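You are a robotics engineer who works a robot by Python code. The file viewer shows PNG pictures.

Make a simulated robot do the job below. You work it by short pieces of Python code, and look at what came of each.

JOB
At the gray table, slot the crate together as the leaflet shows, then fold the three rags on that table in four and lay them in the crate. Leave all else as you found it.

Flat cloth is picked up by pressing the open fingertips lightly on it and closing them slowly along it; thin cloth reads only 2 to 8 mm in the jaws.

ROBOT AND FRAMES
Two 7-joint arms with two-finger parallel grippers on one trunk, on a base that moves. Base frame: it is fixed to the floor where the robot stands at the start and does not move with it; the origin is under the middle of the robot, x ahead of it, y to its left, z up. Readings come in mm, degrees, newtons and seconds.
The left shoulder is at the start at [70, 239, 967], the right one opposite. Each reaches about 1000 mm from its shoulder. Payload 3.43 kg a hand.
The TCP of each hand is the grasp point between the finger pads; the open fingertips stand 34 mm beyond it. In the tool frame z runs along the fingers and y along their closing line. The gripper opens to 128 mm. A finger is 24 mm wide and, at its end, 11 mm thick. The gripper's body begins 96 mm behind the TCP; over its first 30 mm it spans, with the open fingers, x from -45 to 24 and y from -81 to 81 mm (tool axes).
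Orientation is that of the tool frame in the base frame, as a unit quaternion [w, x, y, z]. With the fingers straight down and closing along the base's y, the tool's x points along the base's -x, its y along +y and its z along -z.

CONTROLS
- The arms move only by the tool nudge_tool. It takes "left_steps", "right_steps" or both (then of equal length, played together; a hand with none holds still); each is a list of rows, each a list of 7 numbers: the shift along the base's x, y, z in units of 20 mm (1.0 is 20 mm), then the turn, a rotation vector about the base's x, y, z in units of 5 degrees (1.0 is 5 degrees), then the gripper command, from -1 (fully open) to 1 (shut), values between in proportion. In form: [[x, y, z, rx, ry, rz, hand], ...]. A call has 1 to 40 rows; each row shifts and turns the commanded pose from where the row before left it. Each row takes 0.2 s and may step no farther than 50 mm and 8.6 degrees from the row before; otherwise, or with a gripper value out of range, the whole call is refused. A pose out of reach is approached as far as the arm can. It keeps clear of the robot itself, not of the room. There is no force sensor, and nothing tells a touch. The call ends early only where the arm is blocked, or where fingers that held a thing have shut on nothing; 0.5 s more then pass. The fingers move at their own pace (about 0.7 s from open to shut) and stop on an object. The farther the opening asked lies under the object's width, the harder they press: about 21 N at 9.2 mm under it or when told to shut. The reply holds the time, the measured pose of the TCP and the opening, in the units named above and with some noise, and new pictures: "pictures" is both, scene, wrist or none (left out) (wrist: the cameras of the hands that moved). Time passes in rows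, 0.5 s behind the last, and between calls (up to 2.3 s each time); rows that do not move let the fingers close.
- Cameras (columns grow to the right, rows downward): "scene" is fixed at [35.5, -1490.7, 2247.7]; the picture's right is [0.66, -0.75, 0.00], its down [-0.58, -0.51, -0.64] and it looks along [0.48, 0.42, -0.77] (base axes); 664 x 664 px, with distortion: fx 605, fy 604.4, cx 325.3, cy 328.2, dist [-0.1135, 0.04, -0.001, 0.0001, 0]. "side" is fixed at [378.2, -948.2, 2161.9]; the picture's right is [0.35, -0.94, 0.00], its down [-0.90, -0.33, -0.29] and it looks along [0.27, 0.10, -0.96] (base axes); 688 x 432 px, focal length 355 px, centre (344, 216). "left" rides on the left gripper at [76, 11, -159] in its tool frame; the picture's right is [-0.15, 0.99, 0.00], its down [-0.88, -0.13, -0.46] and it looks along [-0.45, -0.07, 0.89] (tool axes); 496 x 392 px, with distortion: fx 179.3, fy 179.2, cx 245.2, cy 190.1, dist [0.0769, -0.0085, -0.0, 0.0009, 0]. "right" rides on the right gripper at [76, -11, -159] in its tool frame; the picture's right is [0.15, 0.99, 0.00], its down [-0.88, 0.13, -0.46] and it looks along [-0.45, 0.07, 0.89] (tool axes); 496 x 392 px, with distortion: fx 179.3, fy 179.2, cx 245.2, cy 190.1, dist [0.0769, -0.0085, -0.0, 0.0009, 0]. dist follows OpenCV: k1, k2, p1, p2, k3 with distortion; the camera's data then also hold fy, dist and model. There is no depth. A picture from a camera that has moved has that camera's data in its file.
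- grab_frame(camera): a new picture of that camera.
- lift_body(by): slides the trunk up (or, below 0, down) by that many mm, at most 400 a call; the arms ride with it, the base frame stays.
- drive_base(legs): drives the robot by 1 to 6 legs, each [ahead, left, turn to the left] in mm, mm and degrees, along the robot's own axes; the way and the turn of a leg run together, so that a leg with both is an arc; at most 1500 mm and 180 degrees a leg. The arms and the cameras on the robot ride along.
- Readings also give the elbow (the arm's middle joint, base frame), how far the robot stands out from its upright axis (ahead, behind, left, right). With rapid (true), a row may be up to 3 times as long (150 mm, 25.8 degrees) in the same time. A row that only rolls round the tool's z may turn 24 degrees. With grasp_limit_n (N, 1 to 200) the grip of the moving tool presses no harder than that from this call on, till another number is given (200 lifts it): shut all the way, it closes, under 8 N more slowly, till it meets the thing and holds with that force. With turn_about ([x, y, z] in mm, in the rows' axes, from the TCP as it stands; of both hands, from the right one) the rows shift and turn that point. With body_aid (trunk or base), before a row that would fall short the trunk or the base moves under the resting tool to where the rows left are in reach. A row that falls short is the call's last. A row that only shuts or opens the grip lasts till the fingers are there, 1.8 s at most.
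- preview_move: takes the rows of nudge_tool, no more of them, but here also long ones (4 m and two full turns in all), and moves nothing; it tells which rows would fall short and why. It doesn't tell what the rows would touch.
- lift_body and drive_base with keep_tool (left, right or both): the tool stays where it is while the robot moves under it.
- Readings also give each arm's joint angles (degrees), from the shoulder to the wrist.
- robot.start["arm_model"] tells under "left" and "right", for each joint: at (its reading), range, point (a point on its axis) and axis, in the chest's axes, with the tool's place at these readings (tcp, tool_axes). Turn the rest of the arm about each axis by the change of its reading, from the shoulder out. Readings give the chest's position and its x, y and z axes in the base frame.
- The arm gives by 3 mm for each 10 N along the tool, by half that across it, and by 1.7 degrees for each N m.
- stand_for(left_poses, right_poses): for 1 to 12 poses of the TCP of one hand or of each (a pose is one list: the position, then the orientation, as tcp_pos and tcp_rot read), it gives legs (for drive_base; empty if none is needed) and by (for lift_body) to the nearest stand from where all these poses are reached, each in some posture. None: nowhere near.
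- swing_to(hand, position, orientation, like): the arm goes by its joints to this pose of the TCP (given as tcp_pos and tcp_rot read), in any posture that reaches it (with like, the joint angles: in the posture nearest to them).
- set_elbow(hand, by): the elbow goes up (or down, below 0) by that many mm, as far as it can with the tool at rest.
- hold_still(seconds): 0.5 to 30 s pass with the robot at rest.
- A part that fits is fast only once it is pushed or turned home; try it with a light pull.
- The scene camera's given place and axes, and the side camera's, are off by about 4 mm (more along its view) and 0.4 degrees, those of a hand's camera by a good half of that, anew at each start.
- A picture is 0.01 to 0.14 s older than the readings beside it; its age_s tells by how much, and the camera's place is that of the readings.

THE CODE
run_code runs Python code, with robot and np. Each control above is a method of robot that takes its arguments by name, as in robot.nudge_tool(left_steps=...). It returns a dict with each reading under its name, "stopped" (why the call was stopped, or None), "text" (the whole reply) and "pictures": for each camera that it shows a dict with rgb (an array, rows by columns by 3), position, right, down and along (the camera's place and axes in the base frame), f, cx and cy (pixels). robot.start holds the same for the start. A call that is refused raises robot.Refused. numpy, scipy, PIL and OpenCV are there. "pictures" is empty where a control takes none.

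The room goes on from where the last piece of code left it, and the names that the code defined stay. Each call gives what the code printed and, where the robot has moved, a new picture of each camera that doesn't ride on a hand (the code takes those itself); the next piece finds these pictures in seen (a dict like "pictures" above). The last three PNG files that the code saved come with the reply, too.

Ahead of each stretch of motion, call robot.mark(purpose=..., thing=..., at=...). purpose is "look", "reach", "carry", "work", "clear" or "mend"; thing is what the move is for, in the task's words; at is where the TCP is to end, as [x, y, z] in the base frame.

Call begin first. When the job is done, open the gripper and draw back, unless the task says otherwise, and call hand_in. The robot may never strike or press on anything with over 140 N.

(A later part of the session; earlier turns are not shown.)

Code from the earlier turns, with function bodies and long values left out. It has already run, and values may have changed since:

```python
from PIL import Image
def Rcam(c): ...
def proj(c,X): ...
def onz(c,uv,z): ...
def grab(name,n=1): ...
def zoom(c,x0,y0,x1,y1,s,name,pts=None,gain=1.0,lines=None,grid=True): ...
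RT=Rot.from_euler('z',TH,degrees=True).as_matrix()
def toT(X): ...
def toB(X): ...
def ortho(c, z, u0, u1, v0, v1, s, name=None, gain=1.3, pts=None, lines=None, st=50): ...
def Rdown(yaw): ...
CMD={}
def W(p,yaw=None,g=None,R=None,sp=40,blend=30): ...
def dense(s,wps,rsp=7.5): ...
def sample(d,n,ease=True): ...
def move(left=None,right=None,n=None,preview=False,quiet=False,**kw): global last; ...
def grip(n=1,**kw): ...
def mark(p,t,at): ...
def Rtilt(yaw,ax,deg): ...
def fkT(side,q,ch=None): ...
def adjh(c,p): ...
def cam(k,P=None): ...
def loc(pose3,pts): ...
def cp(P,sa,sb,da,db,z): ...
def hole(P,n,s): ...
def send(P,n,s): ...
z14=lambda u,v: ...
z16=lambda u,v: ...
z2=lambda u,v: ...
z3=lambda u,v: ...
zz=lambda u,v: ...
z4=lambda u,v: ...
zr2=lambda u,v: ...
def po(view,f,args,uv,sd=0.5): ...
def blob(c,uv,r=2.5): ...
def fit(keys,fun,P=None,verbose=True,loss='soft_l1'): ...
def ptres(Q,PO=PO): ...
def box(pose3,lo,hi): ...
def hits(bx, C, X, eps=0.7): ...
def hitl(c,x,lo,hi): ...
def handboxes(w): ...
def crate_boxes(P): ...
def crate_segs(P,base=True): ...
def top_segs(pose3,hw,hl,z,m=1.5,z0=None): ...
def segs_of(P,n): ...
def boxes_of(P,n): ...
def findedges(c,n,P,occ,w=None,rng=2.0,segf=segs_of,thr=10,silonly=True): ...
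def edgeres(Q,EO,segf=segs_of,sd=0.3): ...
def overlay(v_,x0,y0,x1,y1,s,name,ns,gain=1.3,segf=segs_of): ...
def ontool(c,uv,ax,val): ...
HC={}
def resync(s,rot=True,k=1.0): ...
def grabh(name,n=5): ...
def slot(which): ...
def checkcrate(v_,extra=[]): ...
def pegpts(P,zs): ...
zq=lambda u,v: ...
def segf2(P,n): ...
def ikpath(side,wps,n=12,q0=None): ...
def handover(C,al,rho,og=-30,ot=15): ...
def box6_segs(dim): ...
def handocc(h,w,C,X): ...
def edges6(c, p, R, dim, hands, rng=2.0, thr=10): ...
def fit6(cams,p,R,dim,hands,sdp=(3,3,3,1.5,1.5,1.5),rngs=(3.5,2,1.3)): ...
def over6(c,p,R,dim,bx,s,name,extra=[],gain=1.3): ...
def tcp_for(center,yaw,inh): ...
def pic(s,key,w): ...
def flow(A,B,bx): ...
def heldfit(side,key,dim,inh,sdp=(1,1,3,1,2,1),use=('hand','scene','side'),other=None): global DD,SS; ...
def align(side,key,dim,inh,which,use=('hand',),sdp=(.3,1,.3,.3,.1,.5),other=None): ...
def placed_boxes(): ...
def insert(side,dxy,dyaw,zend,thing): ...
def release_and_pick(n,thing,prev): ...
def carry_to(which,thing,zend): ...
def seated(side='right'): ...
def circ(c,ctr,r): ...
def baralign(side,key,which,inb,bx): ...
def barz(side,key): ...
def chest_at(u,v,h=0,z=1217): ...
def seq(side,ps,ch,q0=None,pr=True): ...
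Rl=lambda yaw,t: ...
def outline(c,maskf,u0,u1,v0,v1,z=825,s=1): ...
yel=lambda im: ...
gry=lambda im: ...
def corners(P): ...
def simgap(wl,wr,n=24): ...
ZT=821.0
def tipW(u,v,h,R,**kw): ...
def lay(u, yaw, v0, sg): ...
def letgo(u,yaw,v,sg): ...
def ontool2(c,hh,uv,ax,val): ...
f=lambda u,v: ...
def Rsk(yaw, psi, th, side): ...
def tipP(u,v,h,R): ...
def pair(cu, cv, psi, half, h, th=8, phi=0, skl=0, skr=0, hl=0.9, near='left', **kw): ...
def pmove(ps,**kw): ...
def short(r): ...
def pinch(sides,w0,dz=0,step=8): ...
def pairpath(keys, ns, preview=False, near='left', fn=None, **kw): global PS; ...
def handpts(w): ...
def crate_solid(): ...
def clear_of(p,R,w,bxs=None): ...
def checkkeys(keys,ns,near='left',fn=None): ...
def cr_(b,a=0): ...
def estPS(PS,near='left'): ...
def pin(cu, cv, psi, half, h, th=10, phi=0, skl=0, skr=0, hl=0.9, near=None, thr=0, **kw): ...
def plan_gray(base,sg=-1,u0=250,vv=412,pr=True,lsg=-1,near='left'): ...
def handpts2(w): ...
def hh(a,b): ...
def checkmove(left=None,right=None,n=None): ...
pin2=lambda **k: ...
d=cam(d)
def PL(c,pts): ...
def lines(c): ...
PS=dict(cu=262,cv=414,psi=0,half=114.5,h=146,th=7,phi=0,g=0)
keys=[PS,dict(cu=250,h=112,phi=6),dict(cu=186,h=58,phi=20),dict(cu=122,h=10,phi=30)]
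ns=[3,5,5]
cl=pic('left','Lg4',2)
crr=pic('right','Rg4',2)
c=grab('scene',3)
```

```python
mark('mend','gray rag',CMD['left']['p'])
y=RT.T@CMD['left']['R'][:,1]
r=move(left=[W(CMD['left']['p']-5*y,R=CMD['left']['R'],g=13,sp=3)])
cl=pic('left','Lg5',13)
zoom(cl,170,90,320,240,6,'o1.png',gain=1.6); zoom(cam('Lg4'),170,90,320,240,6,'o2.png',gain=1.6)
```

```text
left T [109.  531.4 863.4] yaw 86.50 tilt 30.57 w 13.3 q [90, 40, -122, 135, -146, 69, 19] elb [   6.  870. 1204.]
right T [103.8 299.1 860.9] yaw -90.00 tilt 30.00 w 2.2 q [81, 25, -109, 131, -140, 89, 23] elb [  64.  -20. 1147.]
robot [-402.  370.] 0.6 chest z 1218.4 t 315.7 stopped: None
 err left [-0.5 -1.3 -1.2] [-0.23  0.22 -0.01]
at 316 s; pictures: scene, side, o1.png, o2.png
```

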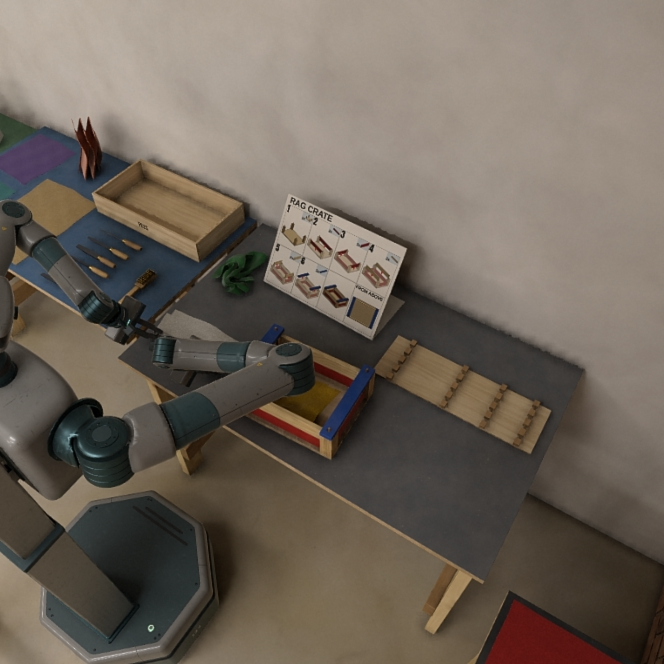

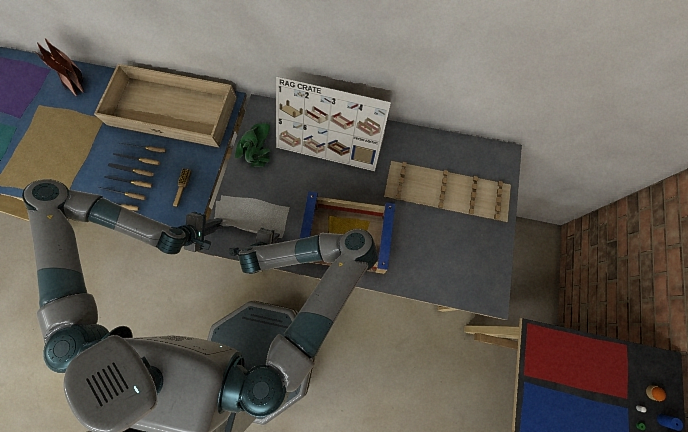

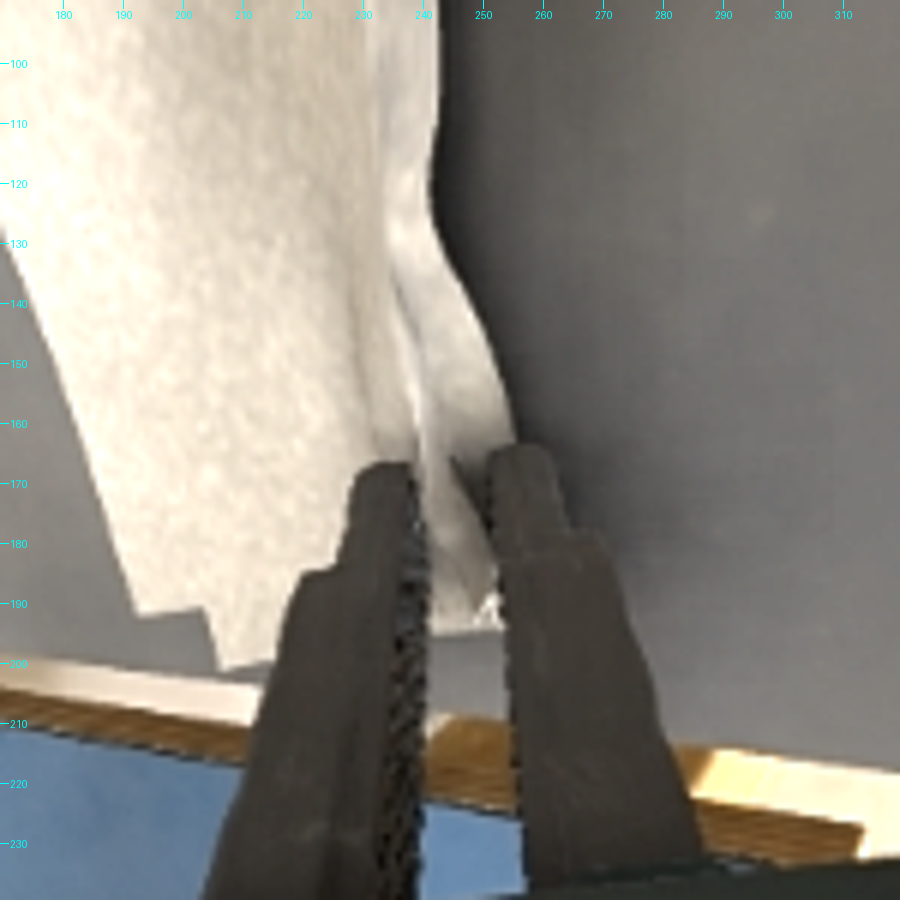

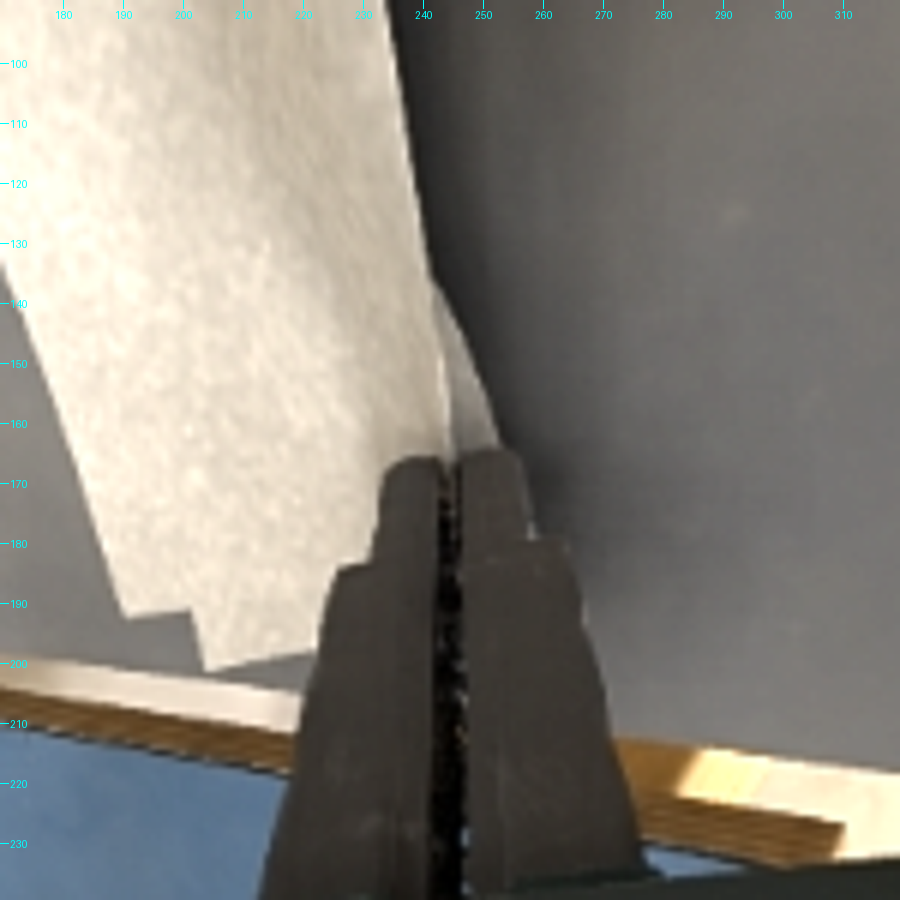

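```python
y=RT.T@CMD['left']['R'][:,1]; z=RT.T@CMD['left']['R'][:,2]
r=move(left=[W(CMD['left']['p']+np.array([0,-14,0])-1.5*y+0.5*z,R=CMD['left']['R'],g=13,sp=7)])
cl=pic('left','Lg6',13)
r=grip(left=0)
cl2=pic('left','Lg7',2)
zoom(cl,170,90,320,240,6,'o1.png',gain=1.6); zoom(cl2,170,90,320,240,6,'o2.png',gain=1.6)
```

```text
left T [111.1 517.6 863.9] yaw 86.66 tilt 30.57 w 13.3 q [90, 38, -120, 135, -145, 70, 20] elb [  15.  857. 1202.]
right T [103.8 299.2 860.9] yaw -90.00 tilt 30.00 w 2.2 q [81, 25, -109, 131, -140, 89, 23] elb [  65.  -19. 1147.]
robot [-402.  370.] 0.6 chest z 1218.4 t 316.8 stopped: None
 err left [ 0. -1. -1.] [-0.27  0.23  0.15]
left T [111.2 517.  863.9] yaw 86.60 tilt 30.66 w 2.2 q [90, 38, -120, 135, -146, 70, 20] elb [  16.  855. 1201.]
right T [103.8 299.2 860.9] yaw -90.00 tilt 30.00 w 2.2 q [81, 25, -109, 131, -140, 89, 23] elb [  64.  -19. 1147.]
robot [-402.  370.] 0.6 chest z 1218.4 t 321.9 stopped: None
at 322 s; pictures: scene, side, o1.png, o2.png
```

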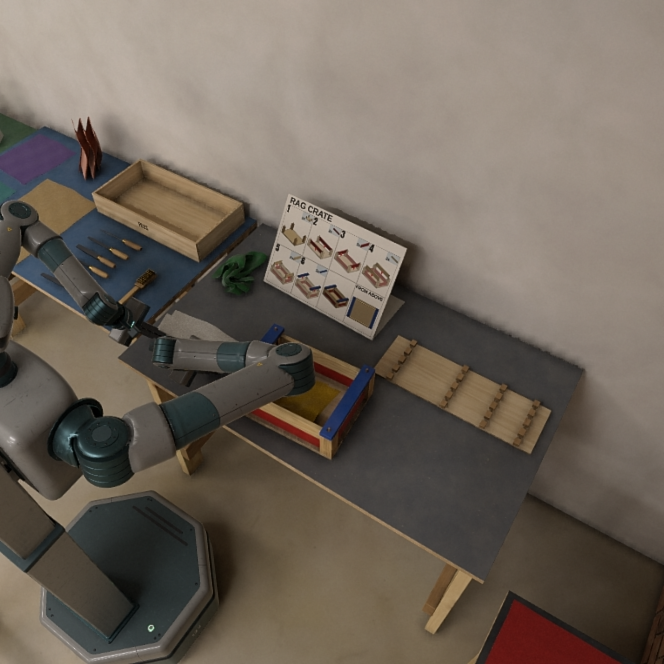

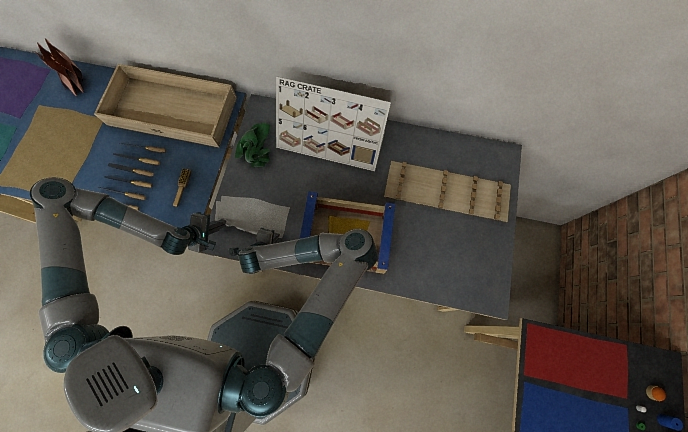

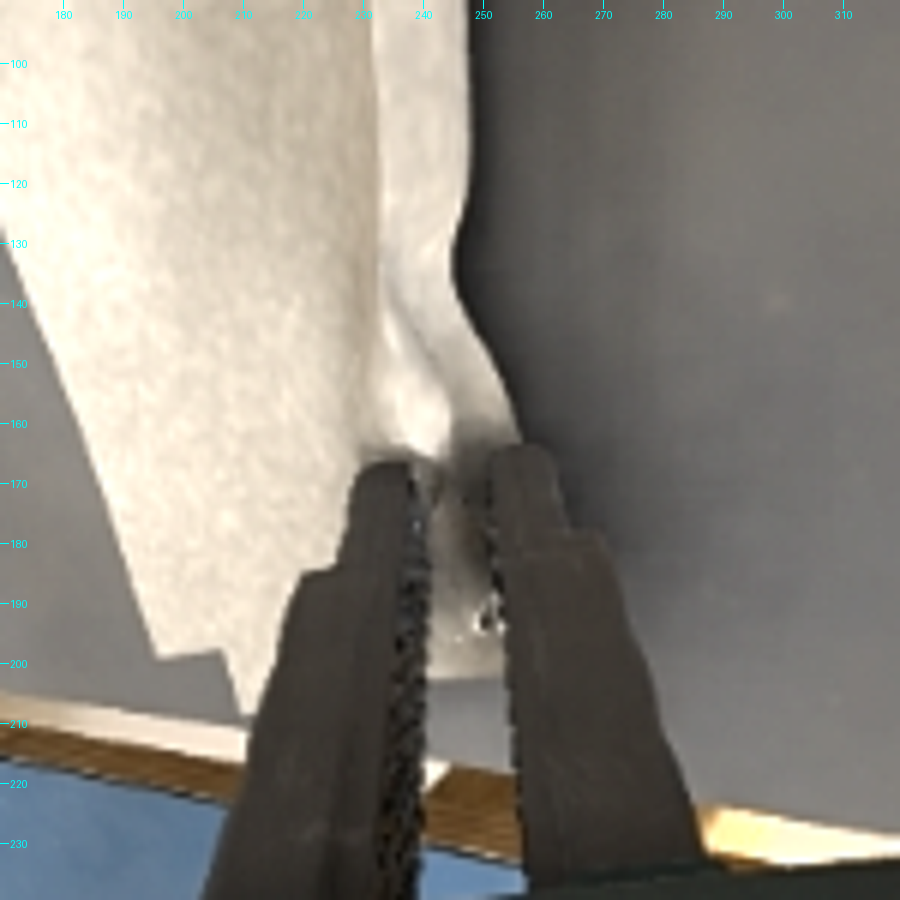

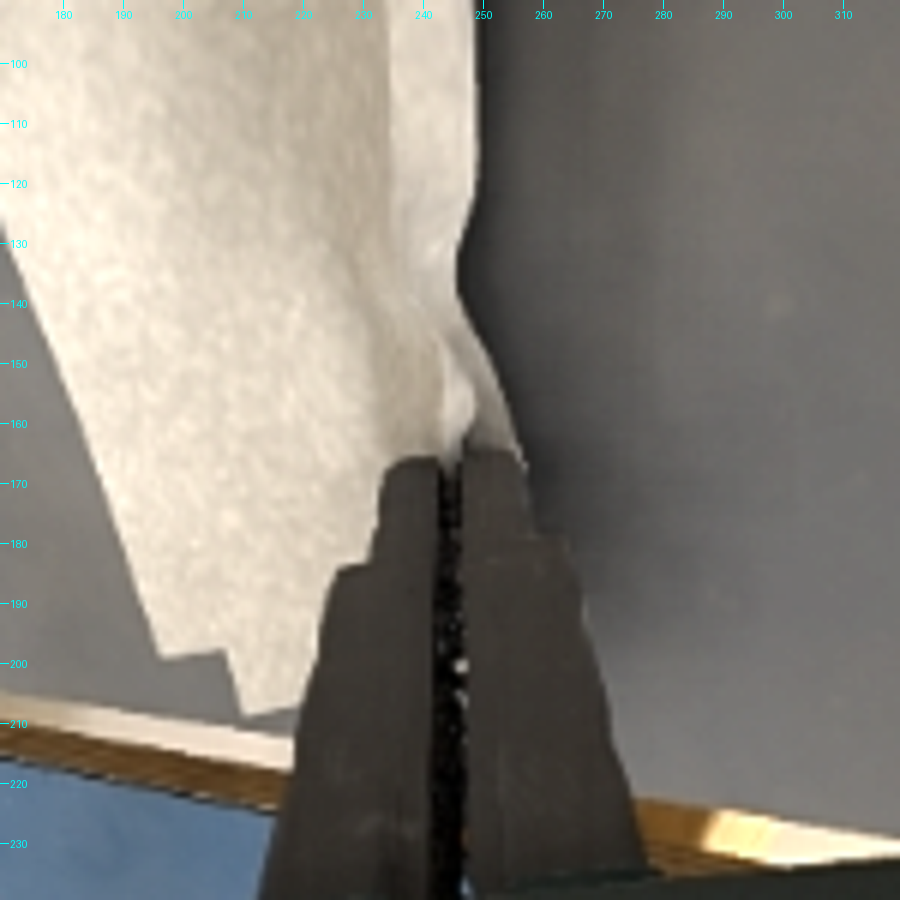

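```python
def tipof(s): return CMD[s]['p']+34*(RT.T@CMD[s]['R'][:,2])
a,b=tipof('left'),tipof('right'); print(a,b)
PS=dict(cu=(a[0]+b[0])/2,cv=(a[1]+b[1])/2,psi=float(np.degrees(np.arctan2(-(a[0]-b[0]),a[1]-b[1]))),half=float(np.hypot(*(a-b)[:2])/2),h=b[2]-ZT+0.7,th=7,phi=30,g=0); print(PS)
keys=[PS,dict(cu=170,h=75,phi=16,psi=0),dict(cu=250,h=146,phi=0,half=PS['half']+1)]
ns=[4,5]
mark('mend','gray rag',[250,520,1000])
r=pairpath(keys,ns,fn=pin2)
c=grab('scene',6); c['name']='scene'; c=cam(c)
def lines(c,u=250): return [PL(c,[[u,554,ZT+h],[u,274,ZT+h]]) for h in(160,20)]+[PL(c,[[u,v,ZT+160],[u,v,ZT+20]]) for v in(554,274)]
zoom(c,155,255,270,360,8,'o1.png',gain=1.3,lines=lines(c))
cl=pic('left','Lg8',2); zoom(cl,190,60,310,220,6,'o2.png',gain=1.4)
```

```text
[127.87730166 514.43906533 835.72021491] [122.  299.5 831. ]
{'cu': np.float64(124.93865083125459), 'cv': np.float64(406.9695326641487), 'psi': -1.5663075939274786, 'half': 107.5097024447494, 'h': np.float64(10.7), 'th': 7, 'phi': 30, 'g': 0}
left T [ 249.4  517.9 1001.5] yaw 89.94 tilt 7.14 w 2.2 q [106, 30, -111, 92, -73, 71, -35] elb [  36.  804. 1310.]
right T [ 248.8  298.4 1001.6] yaw -90.01 tilt 0.26 w 2.2 q [95, 22, -94, 88, -86, 88, -24] elb [  77.    3. 1252.]
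robot [-402.  370.] 0.6 chest z 1217.6 t 324.3 stopped: None
 err left [-0.6 -1.7 -1.1]
 err right [-1.2 -0.1  0.6]
at 325 s; pictures: scene, side, o1.png, o2.png
```

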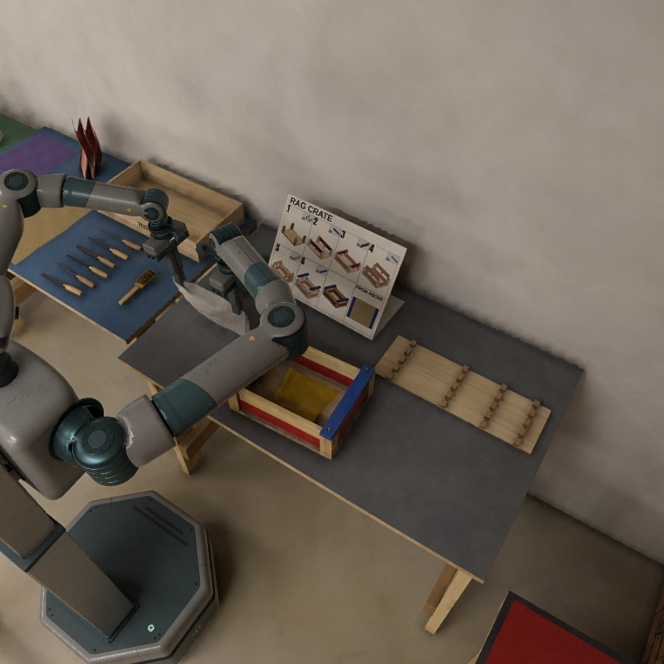

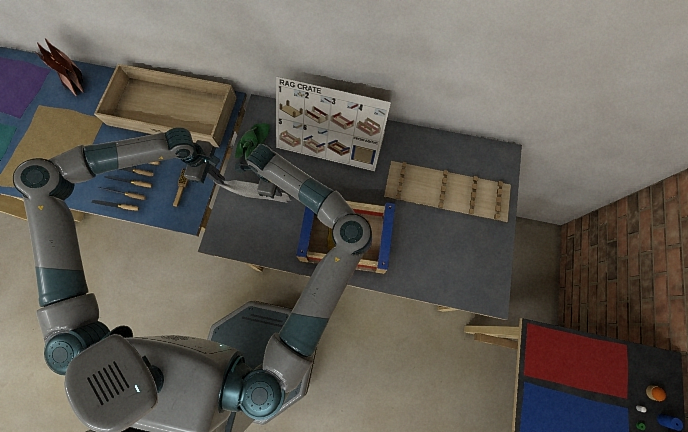

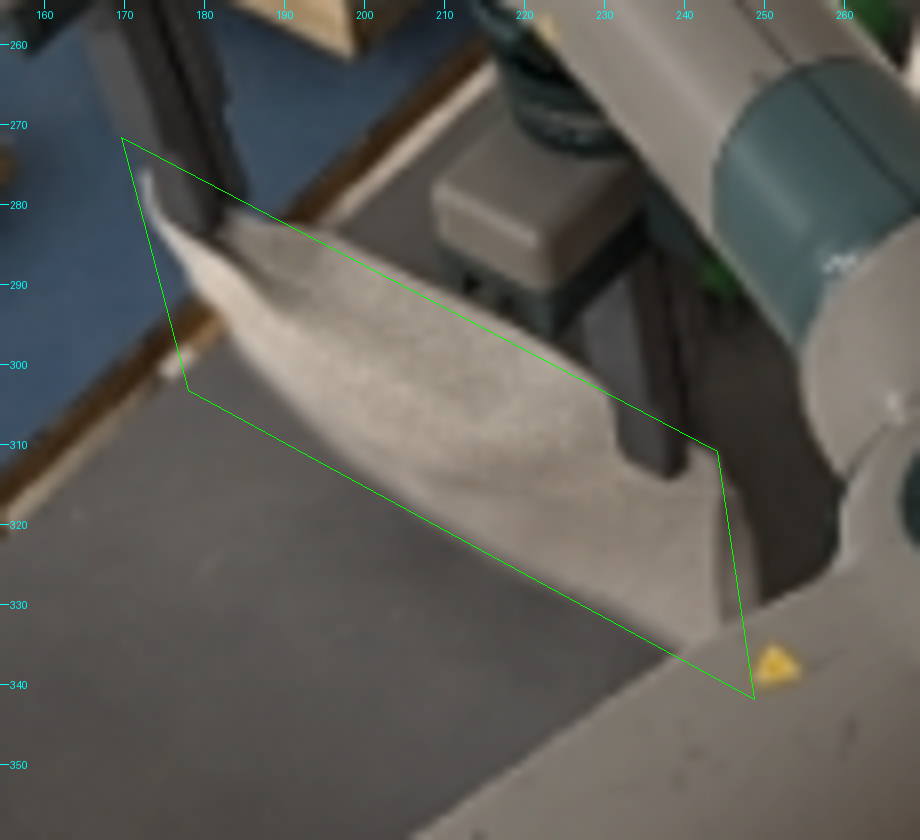

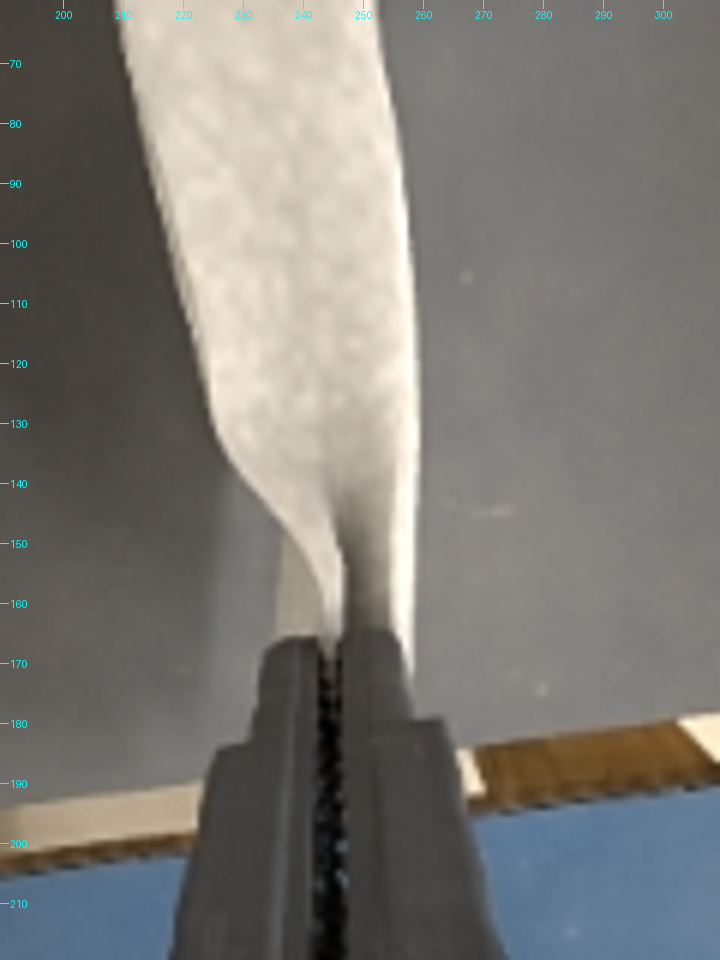

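```python
keys=[PS,dict(cu=240,cv=404,h=112,phi=6,half=111.5),dict(cu=180,cv=401,h=58,phi=20),dict(cu=118,h=10,phi=30)]
ns=[3,5,5]
checkkeys(keys,ns,fn=pin2)
mark('work','gray rag',[101,517,860])
r=pairpath(keys,ns,fn=pin2)
pic('left','Lg9',2)
p=CMD['left']['p']; R=CMD['left']['R']; y=RT.T@R[:,1]; z=RT.T@R[:,2]
mark('clear','gray rag',p-8*y-36*z)
r=move(left=[W(p-8*y-2*z,R=R,g=22,sp=5,blend=0),W(p-6*y-36*z+[0,12,0],R=R,g=24,sp=10)])
cl=pic('left','Lg10',24)
zoom(cl,150,60,330,240,5,'o1.png',gain=1.5)
```

```text
clearance (crate, table): [[84, 134], [81, 122], [79, 111], [79, 99], [79, 87], [79, 76], [79, 64], [80, 54], [73, 43], [66, 33], [60, 23], [56, 13], [56, 4]]
left T [100.7 514.9 861.6] yaw 86.53 tilt 30.49 w 2.2 q [92, 37, -123, 136, -146, 70, 24] elb [  21.  848. 1209.]
right T [ 99.8 289.1 860.6] yaw -90.06 tilt 30.06 w 1.9 q [82, 26, -110, 132, -140, 89, 24] elb [  62.  -28. 1150.]
robot [-402.  370.] 0.6 chest z 1217.0 t 328.6 stopped: None
 err left [-0.5 -1.7 -0.5]
 err right [-1.2 -0.4  0.2]
left T [ 88.9 531.5 895.3] yaw 86.56 tilt 30.62 w 22.3 q [95, 40, -122, 141, -143, 72, 22] elb [   6.  869. 1232.]
right T [ 99.8 288.9 860.5] yaw -90.06 tilt 30.06 w 1.9 q [82, 26, -110, 132, -140, 89, 24] elb [  62.  -28. 1150.]
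robot [-402.  370.] 0.6 chest z 1217.0 t 330.3 stopped: None
 err left [ 0.5 -1.6 -0.8] [0.   0.12 0.06]
at 330 s; pictures: scene, side, o1.png
```

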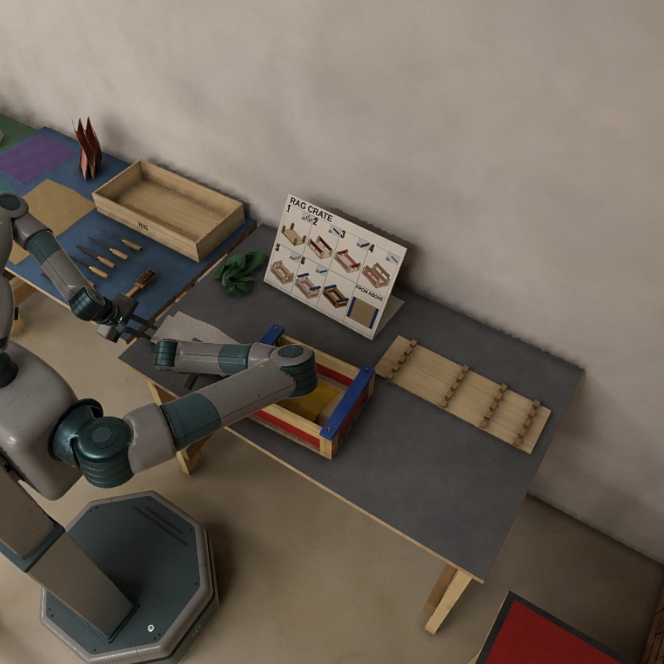

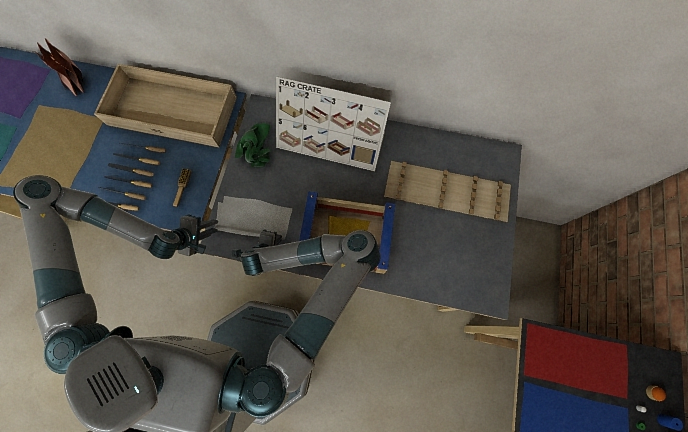

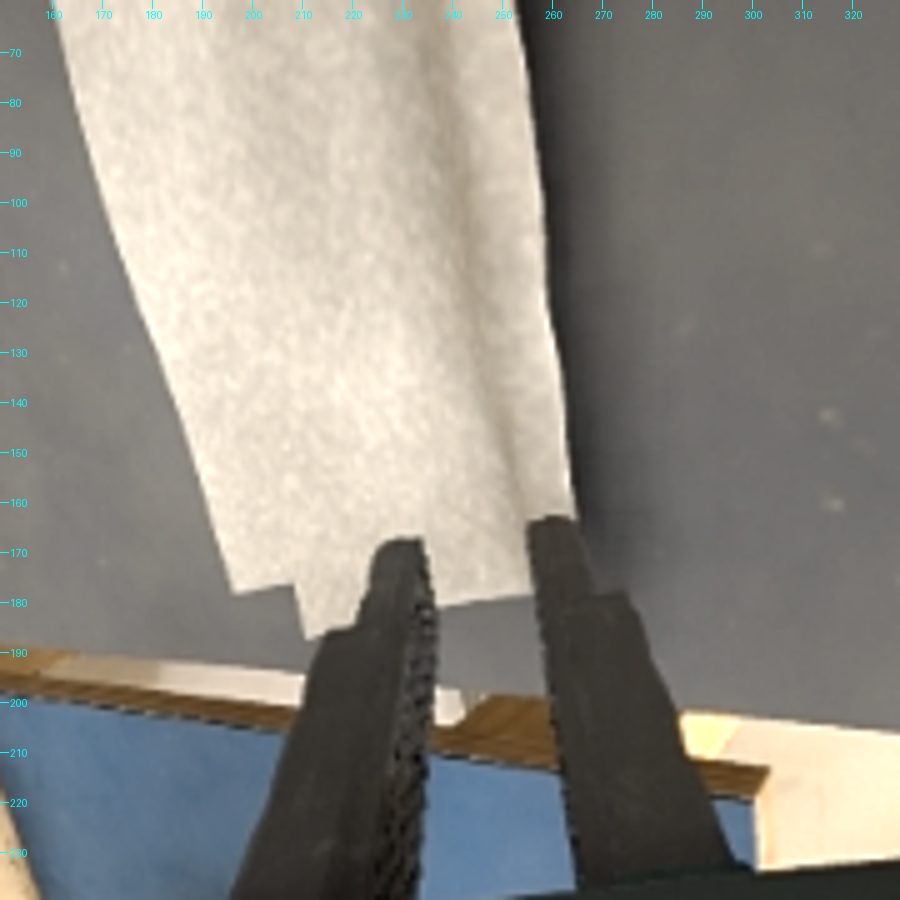

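```python
cl=pic('left','Lg10',24); crr=pic('right','Rg10',2)
d=grab('side',6); d['name']='side'; d=cam(d); c=grab('scene',6); c['name']='scene'; c=cam(c)
def sheet(cs,u0,u1,v0,v1,s,name,z=ZT+3,gain=1.3,nc=2,**kw):
    ims=[ortho(x,z,u0,u1,v0,v1,s,'/tmp/t.png',gain=gain,**kw) for x in cs]
    Wd,H=ims[0].size; im=Image.new('RGB',(nc*Wd,((len(ims)+nc-1)//nc)*H))
    for i,x in enumerate(ims): im.paste(x,((i%nc)*Wd,(i//nc)*H))
    im.save(name)
sheet([cl,crr,d,c],50,300,230,590,1.8,'o1.png')
for px in [(196,178),(208,176),(210.5,187.5),(255,178.5),(264,162)]: print(px,toT(onz(cl,[px],ZT+3)).round(1))
```

```text
(196, 178) [[236.8 549.5 824. ]]
(208, 176) [[207.5 545.2 824. ]]
(210.5, 187.5) [[207.7 565.7 824. ]]
(255, 178.5) [[118.9 547.  824. ]]
(264, 162) [[102.2 523.7 824. ]]
at 330 s; pictures: t.png, o1.png
```

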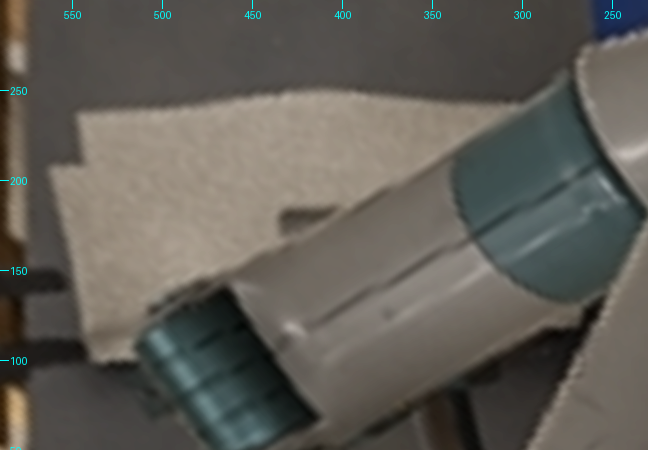

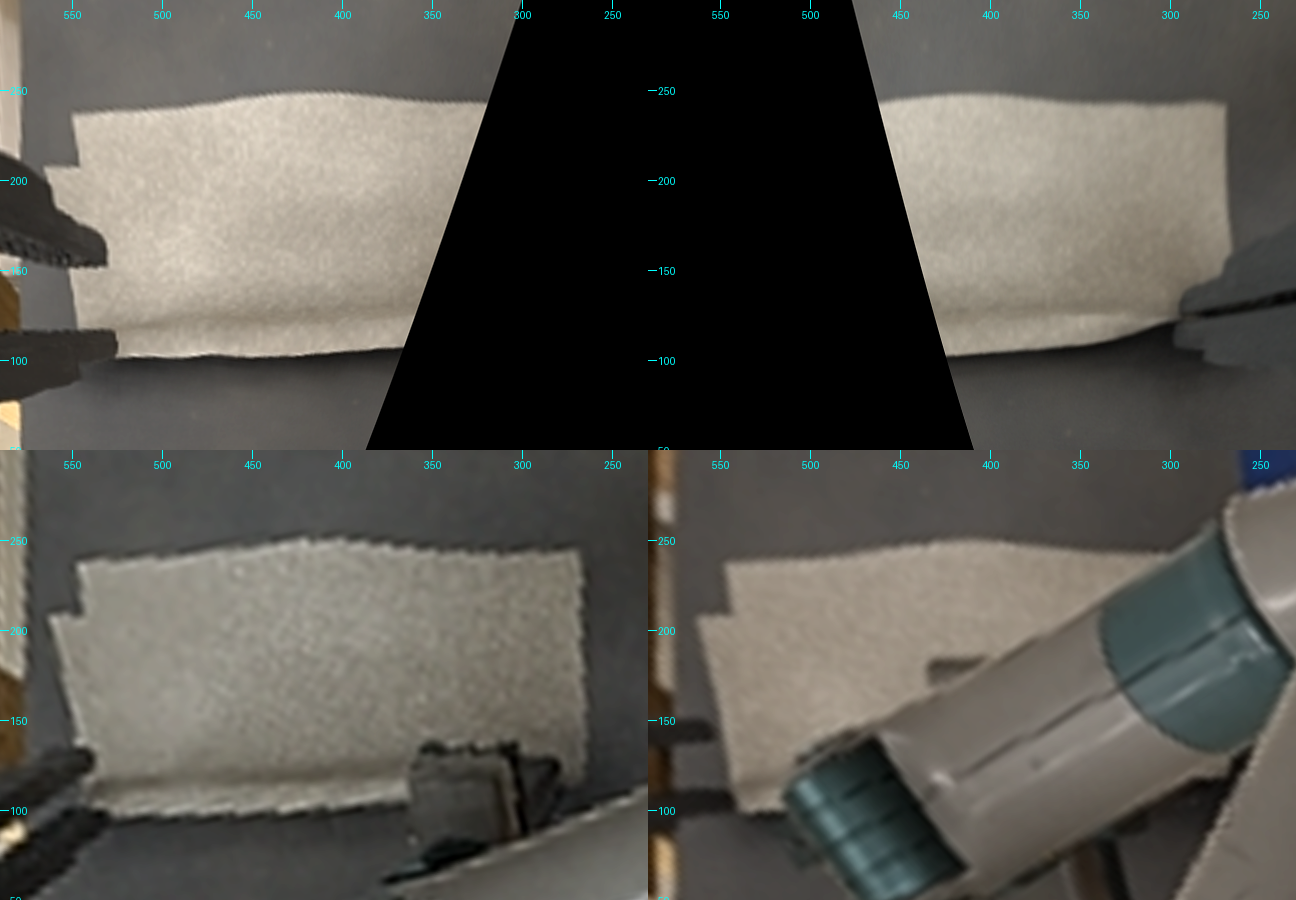

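```python
def Rin(s,phi,th,psi=0): return pin(0,0,psi,0,0,th=th,thr=th,phi=phi)[s]['R']
Ra=Rin('left',12,3)
L=[tipW(200,516,48,Rin('left',18,5),g=6,sp=36,blend=25),tipW(242,512,22,Ra,g=0,sp=25,blend=8),tipW(242,512,6,Ra,g=0,sp=12,blend=0),tipW(242,512,2.2,Ra,g=0,sp=4)]
checkmove(left=L)
mark('mend','gray rag',L[-1]['p'])
r=move(left=L)
def meas(s):
    c=robot.grab_frame(camera=s)['pictures'][s]; M,off=HC[s]
    U,_,Vt=np.linalg.svd(Rcam(c)); R=(U@Vt).T@M
    return toT(np.array(c['position'])-R@off)
print([ (meas('left')-CMD['left']['p']).round(2) for i in range(3)])
cl=pic('left','Lg11',1); zoom(cl,150,60,330,240,5,'o1.png',gain=1.5)
```

```text
9 rows (hands, crate, table): [(49, 56, 4), (43, 56, 4), (55, 56, 4), (78, 56, 4), (98, 56, 4), (117, 56, 4), (117, 56, 4), (115, 56, 0), (115, 56, -1)]
left T [235.5 511.9 857.2] yaw 89.25 tilt 12.20 w 0.0 q [98, 28, -122, 101, -101, 54, -14] elb [  52.  790. 1255.]
right T [ 99.6 288.7 861.2] yaw -90.06 tilt 30.06 w 1.9 q [82, 26, -110, 132, -140, 89, 24] elb [  62.  -28. 1150.]
robot [-402.  370.] 0.6 chest z 1217.0 t 332.5 stopped: None
 err left [ 0.6 -1.8  0.8] [ 0.04  0.16 -0.14]
[array([ 0.64, -0.6 ,  1.05]), array([ 0.64, -0.6 ,  1.05]), array([ 0.64, -0.6 ,  1.05])]
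at 333 s; pictures: scene, side, o1.png
```

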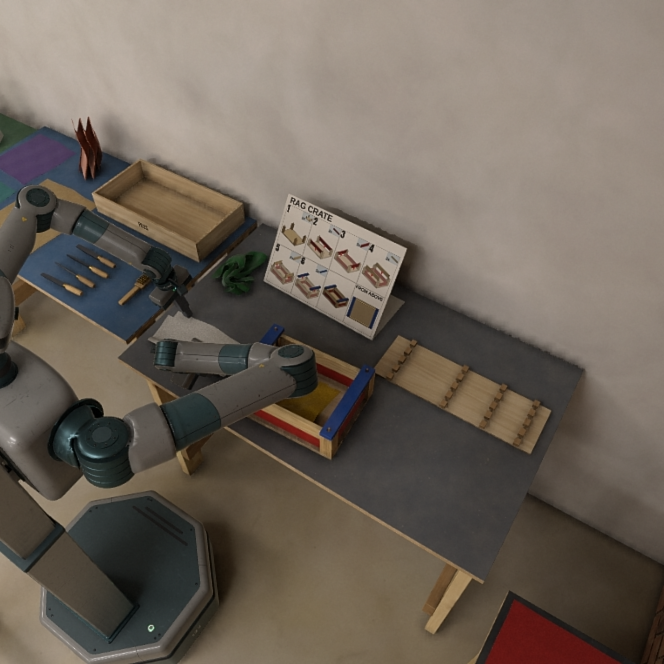

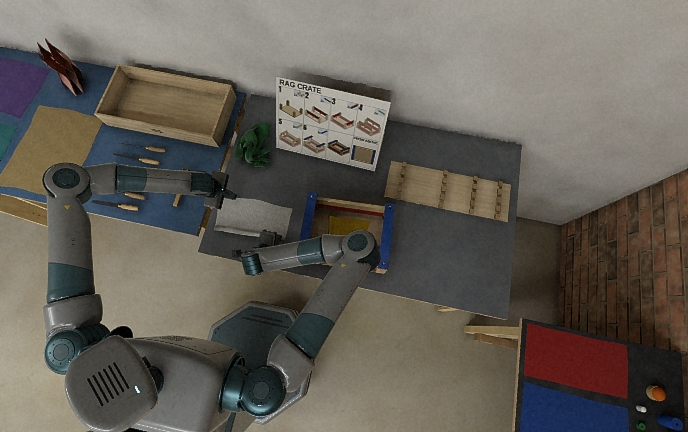

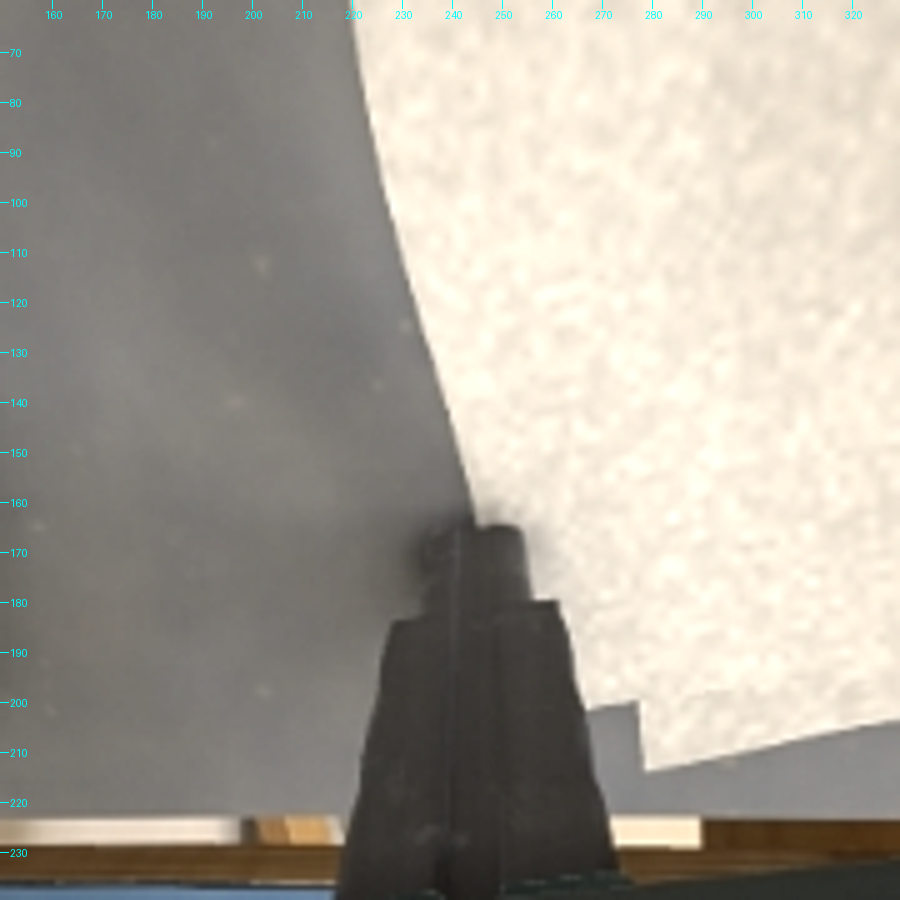

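```python
p=CMD['left']['p']
mark('mend','gray rag',p+[-27,11.5,0.7])
r=move(left=[W(p+[-27,11.5,0.7],R=CMD['left']['R'],g=0,sp=6)])
cl=pic('left','Lg12',1); crr=pic('right','Rg12',2)
d=grab('side',6); d['name']='side'; d=cam(d); c=grab('scene',6); c['name']='scene'; c=cam(c)
sheet([cl,crr,d,c],50,300,230,590,1.8,'o1.png')
```

```text
left T [209.1 523.5 857.2] yaw 89.25 tilt 12.20 w 0.0 q [99, 31, -123, 107, -104, 55, -10] elb [  44.  808. 1257.]
right T [ 99.7 288.8 861. ] yaw -90.06 tilt 30.06 w 1.9 q [82, 26, -110, 132, -140, 89, 24] elb [  62.  -28. 1150.]
robot [-402.  370.] 0.6 chest z 1216.9 t 334.1 stopped: None
 err left [ 1.2 -1.8  0.1] [ 0.04  0.16 -0.14]
at 334 s; pictures: scene, side, t.png, o1.png
```

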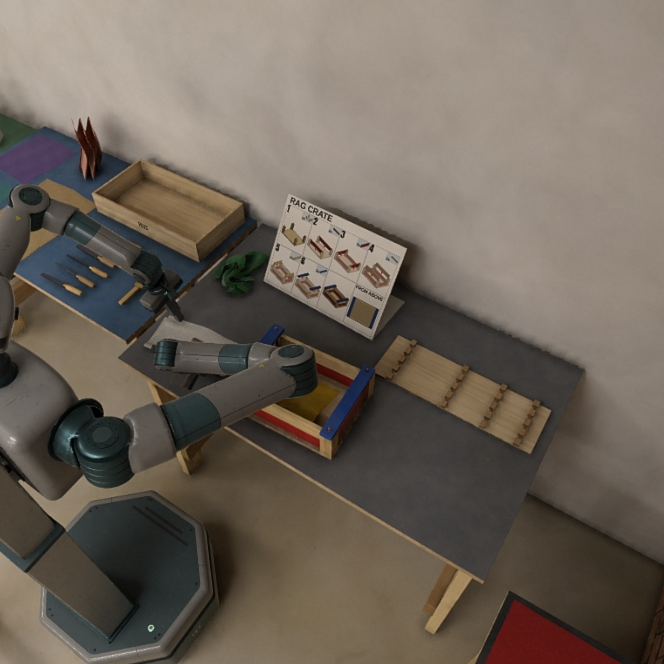

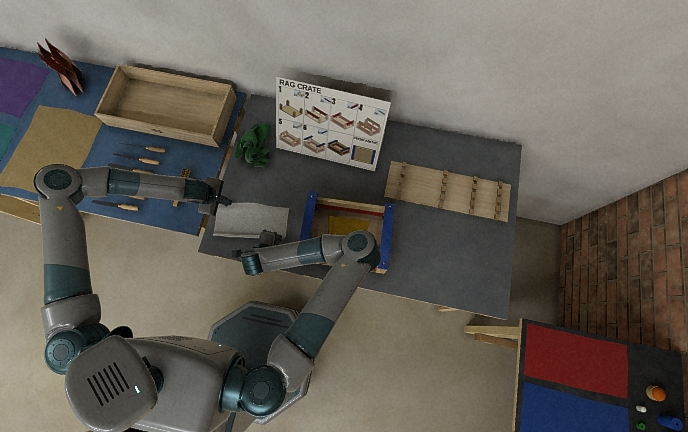

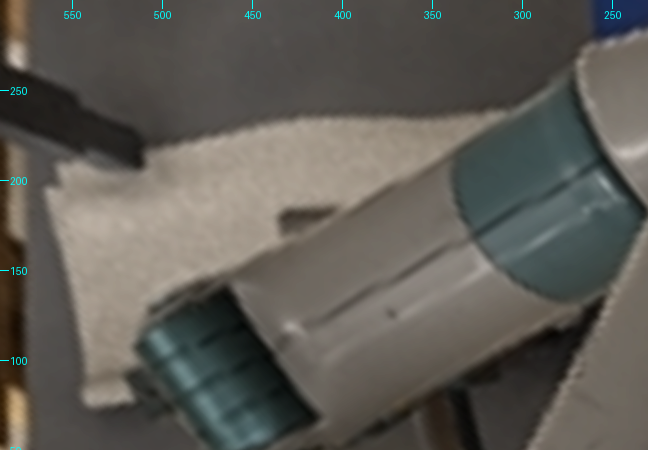

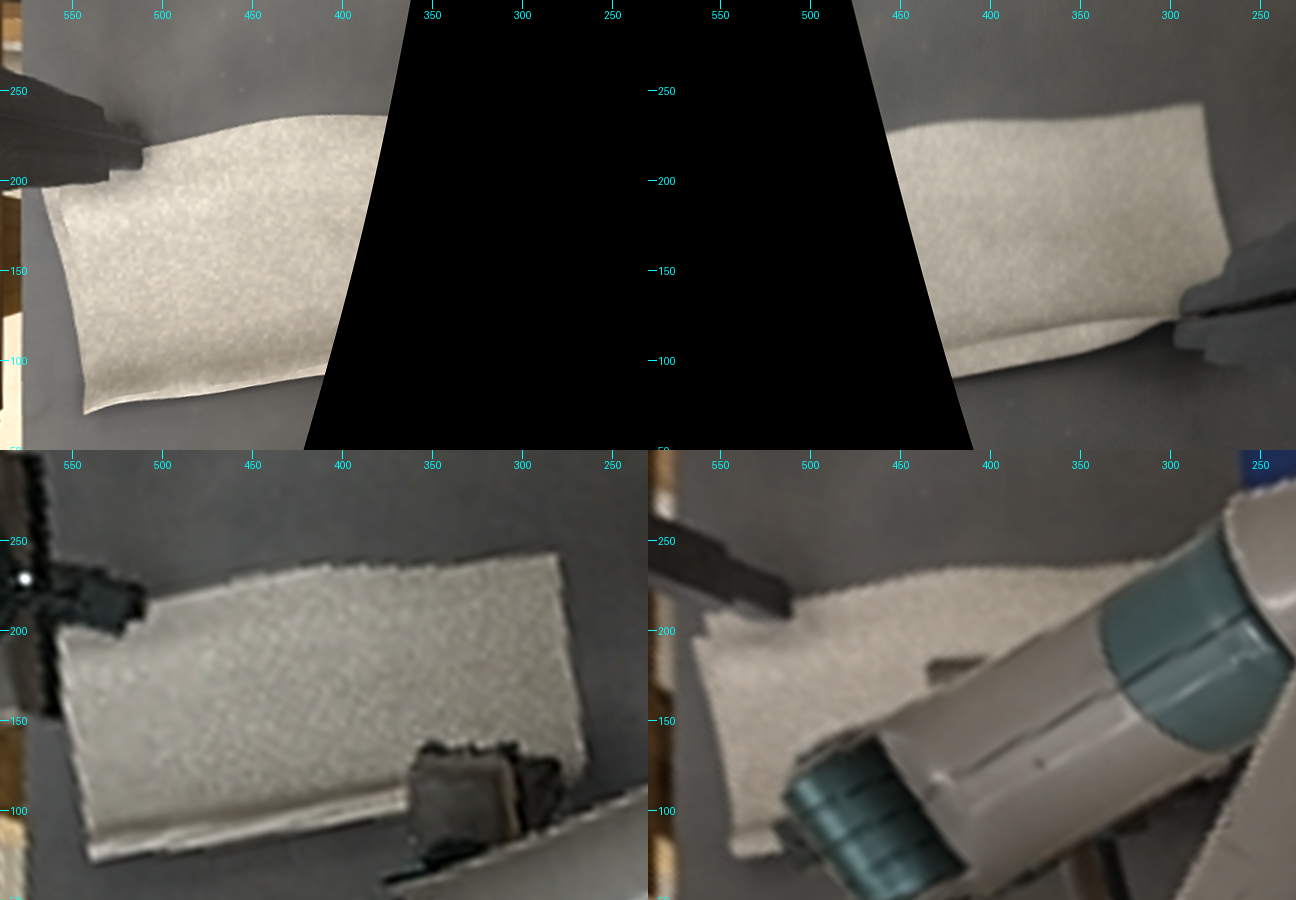

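```python
t=tipof('right'); tl=tipof('left')
o=pair(158,411,8.4,37,42,12,g=52,sp=30)
Rr=[tipW(t[0]-2,t[1],17,Rin('right',30,0),g=20,sp=3,blend=0),tipW(t[0]-30,t[1]+2,31,Rin('right',27,0),g=22,sp=16,blend=12),
    tipW(140,296,92,Rtilt(250,[0,1,0],-6),g=36,sp=36,blend=35),tipW(212,345,80,pair(0,0,30,0,0,8)['right']['R'],g=48,sp=36,blend=30),o['right']]
L=[tipW(tl[0],tl[1],14,Ra,g=0,sp=5,blend=5),tipW(196,526,55,Rin('left',8,4,-6),g=14,sp=14,blend=20),
   tipW(150,520,85,Rdown(60),g=34,sp=22,blend=35),tipW(98,470,75,pair(0,0,28,0,0,8)['left']['R'],g=48,sp=30,blend=30),o['left']]
checkmove(L,Rr); move(L,Rr,preview=True)
```

```text
18 rows (hands, crate, table): [(94, 56, 2), (95, 57, 6), (96, 58, 7), (102, 64, 14), (96, 73, 26), (61, 84, 42), (45, 81, 58), (31, 81, 68), (5, 83, 76), (34, 85, 80), (38, 89, 81), (35, 94, 79), (42, 99, 77), (37, 106, 73), (34, 120, 67), (44, 142, 57), (38, 159, 45), (39, 153, 40)]
18 rows: every row is in reach
at 334 s; pictures: scene, side
```

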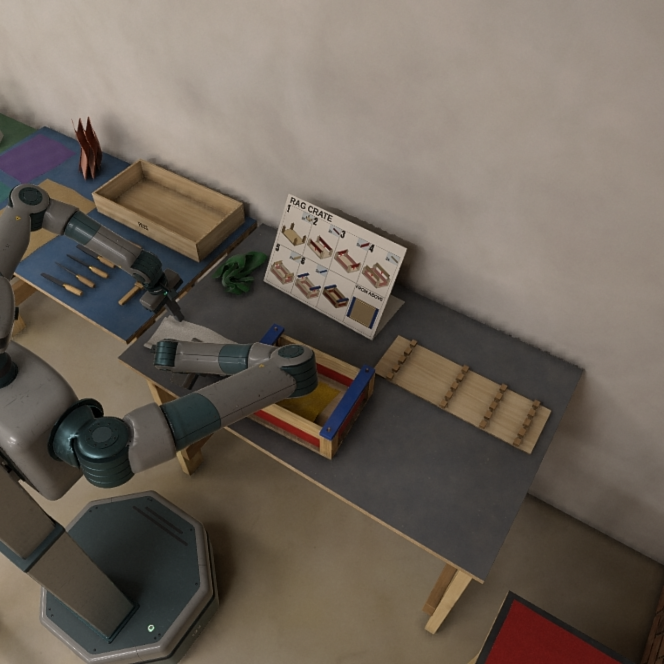

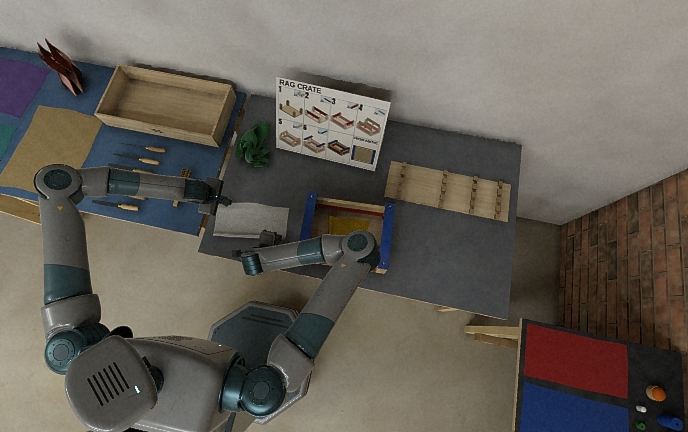

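```python
Rr=[tipW(t[0]-2,t[1],17,Rin('right',30,0),g=20,sp=3,blend=0),tipW(t[0]-30,t[1]-2,31,Rin('right',27,0),g=22,sp=16,blend=12),
    tipW(135,276,92,Rtilt(250,[0,1,0],-6),g=36,sp=36,blend=35),tipW(218,338,80,pair(0,0,30,0,0,8)['right']['R'],g=48,sp=36,blend=30),o['right']]
L=[tipW(tl[0],tl[1],14,Ra,g=0,sp=5,blend=5),tipW(196,540,55,Rin('left',8,6,-6),g=14,sp=14,blend=20),
   tipW(146,545,85,Rtilt(58,[1,0,0],-4),g=34,sp=22,blend=35),tipW(92,478,75,pair(0,0,28,0,0,8)['left']['R'],g=48,sp=32,blend=30),o['left']]
checkmove(L,Rr)
ds={s:dense(s,w) for s,w in(('left',L),('right',Rr))}; sm={s:sample(d,60) for s,d in ds.items()}
mn=min(hh(*[(sm[s][0][i],sm[s][1][i],max(4,sm[s][2][i])) for s in sm]) for i in range(60)); print(mn)
if mn>25:
    mark('reach','gray rag',o['left']['p'])
    r=move(L,Rr)
    cl=pic('left','Lg13',52); crr=pic('right','Rg13',52)
    d=grab('side',6); d['name']='side'; d=cam(d); c=grab('scene',6); c['name']='scene'; c=cam(c)
    sheet([cl,crr,d,c],40,290,230,590,1.8,'o1.png')
```

```text
18 rows (hands, crate, table): [(94, 56, 2), (95, 57, 6), (96, 58, 7), (106, 62, 14), (105, 69, 26), (84, 75, 42), (82, 68, 56), (76, 65, 65), (56, 65, 73), (64, 69, 78), (75, 75, 81), (74, 82, 79), (69, 89, 77), (60, 98, 74), (45, 114, 68), (49, 138, 57), (40, 158, 45), (39, 153, 40)]
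39.27795137188212
left T [114.4 403.1 896.4] yaw 8.31 tilt 12.10 w 52.7 q [104, 13, -122, 118, -103, 63, -65] elb [  78.  683. 1307.]
right T [200.5 416.6 896.7] yaw -171.47 tilt 11.89 w 52.1 q [83, 6, -93, 74, -86, 91, 60] elb [  94.  123. 1165.]
robot [-402.  370.] 0.6 chest z 1218.3 t 338.4 stopped: None
 err left [-0.  -1.5 -0.8] [ 0.22 -0.07 -0.04]
 err right [-1.1 -0.9  0.4] [-0.31 -0.16  0.2 ]
at 338 s; pictures: scene, side, t.png, o1.png
```

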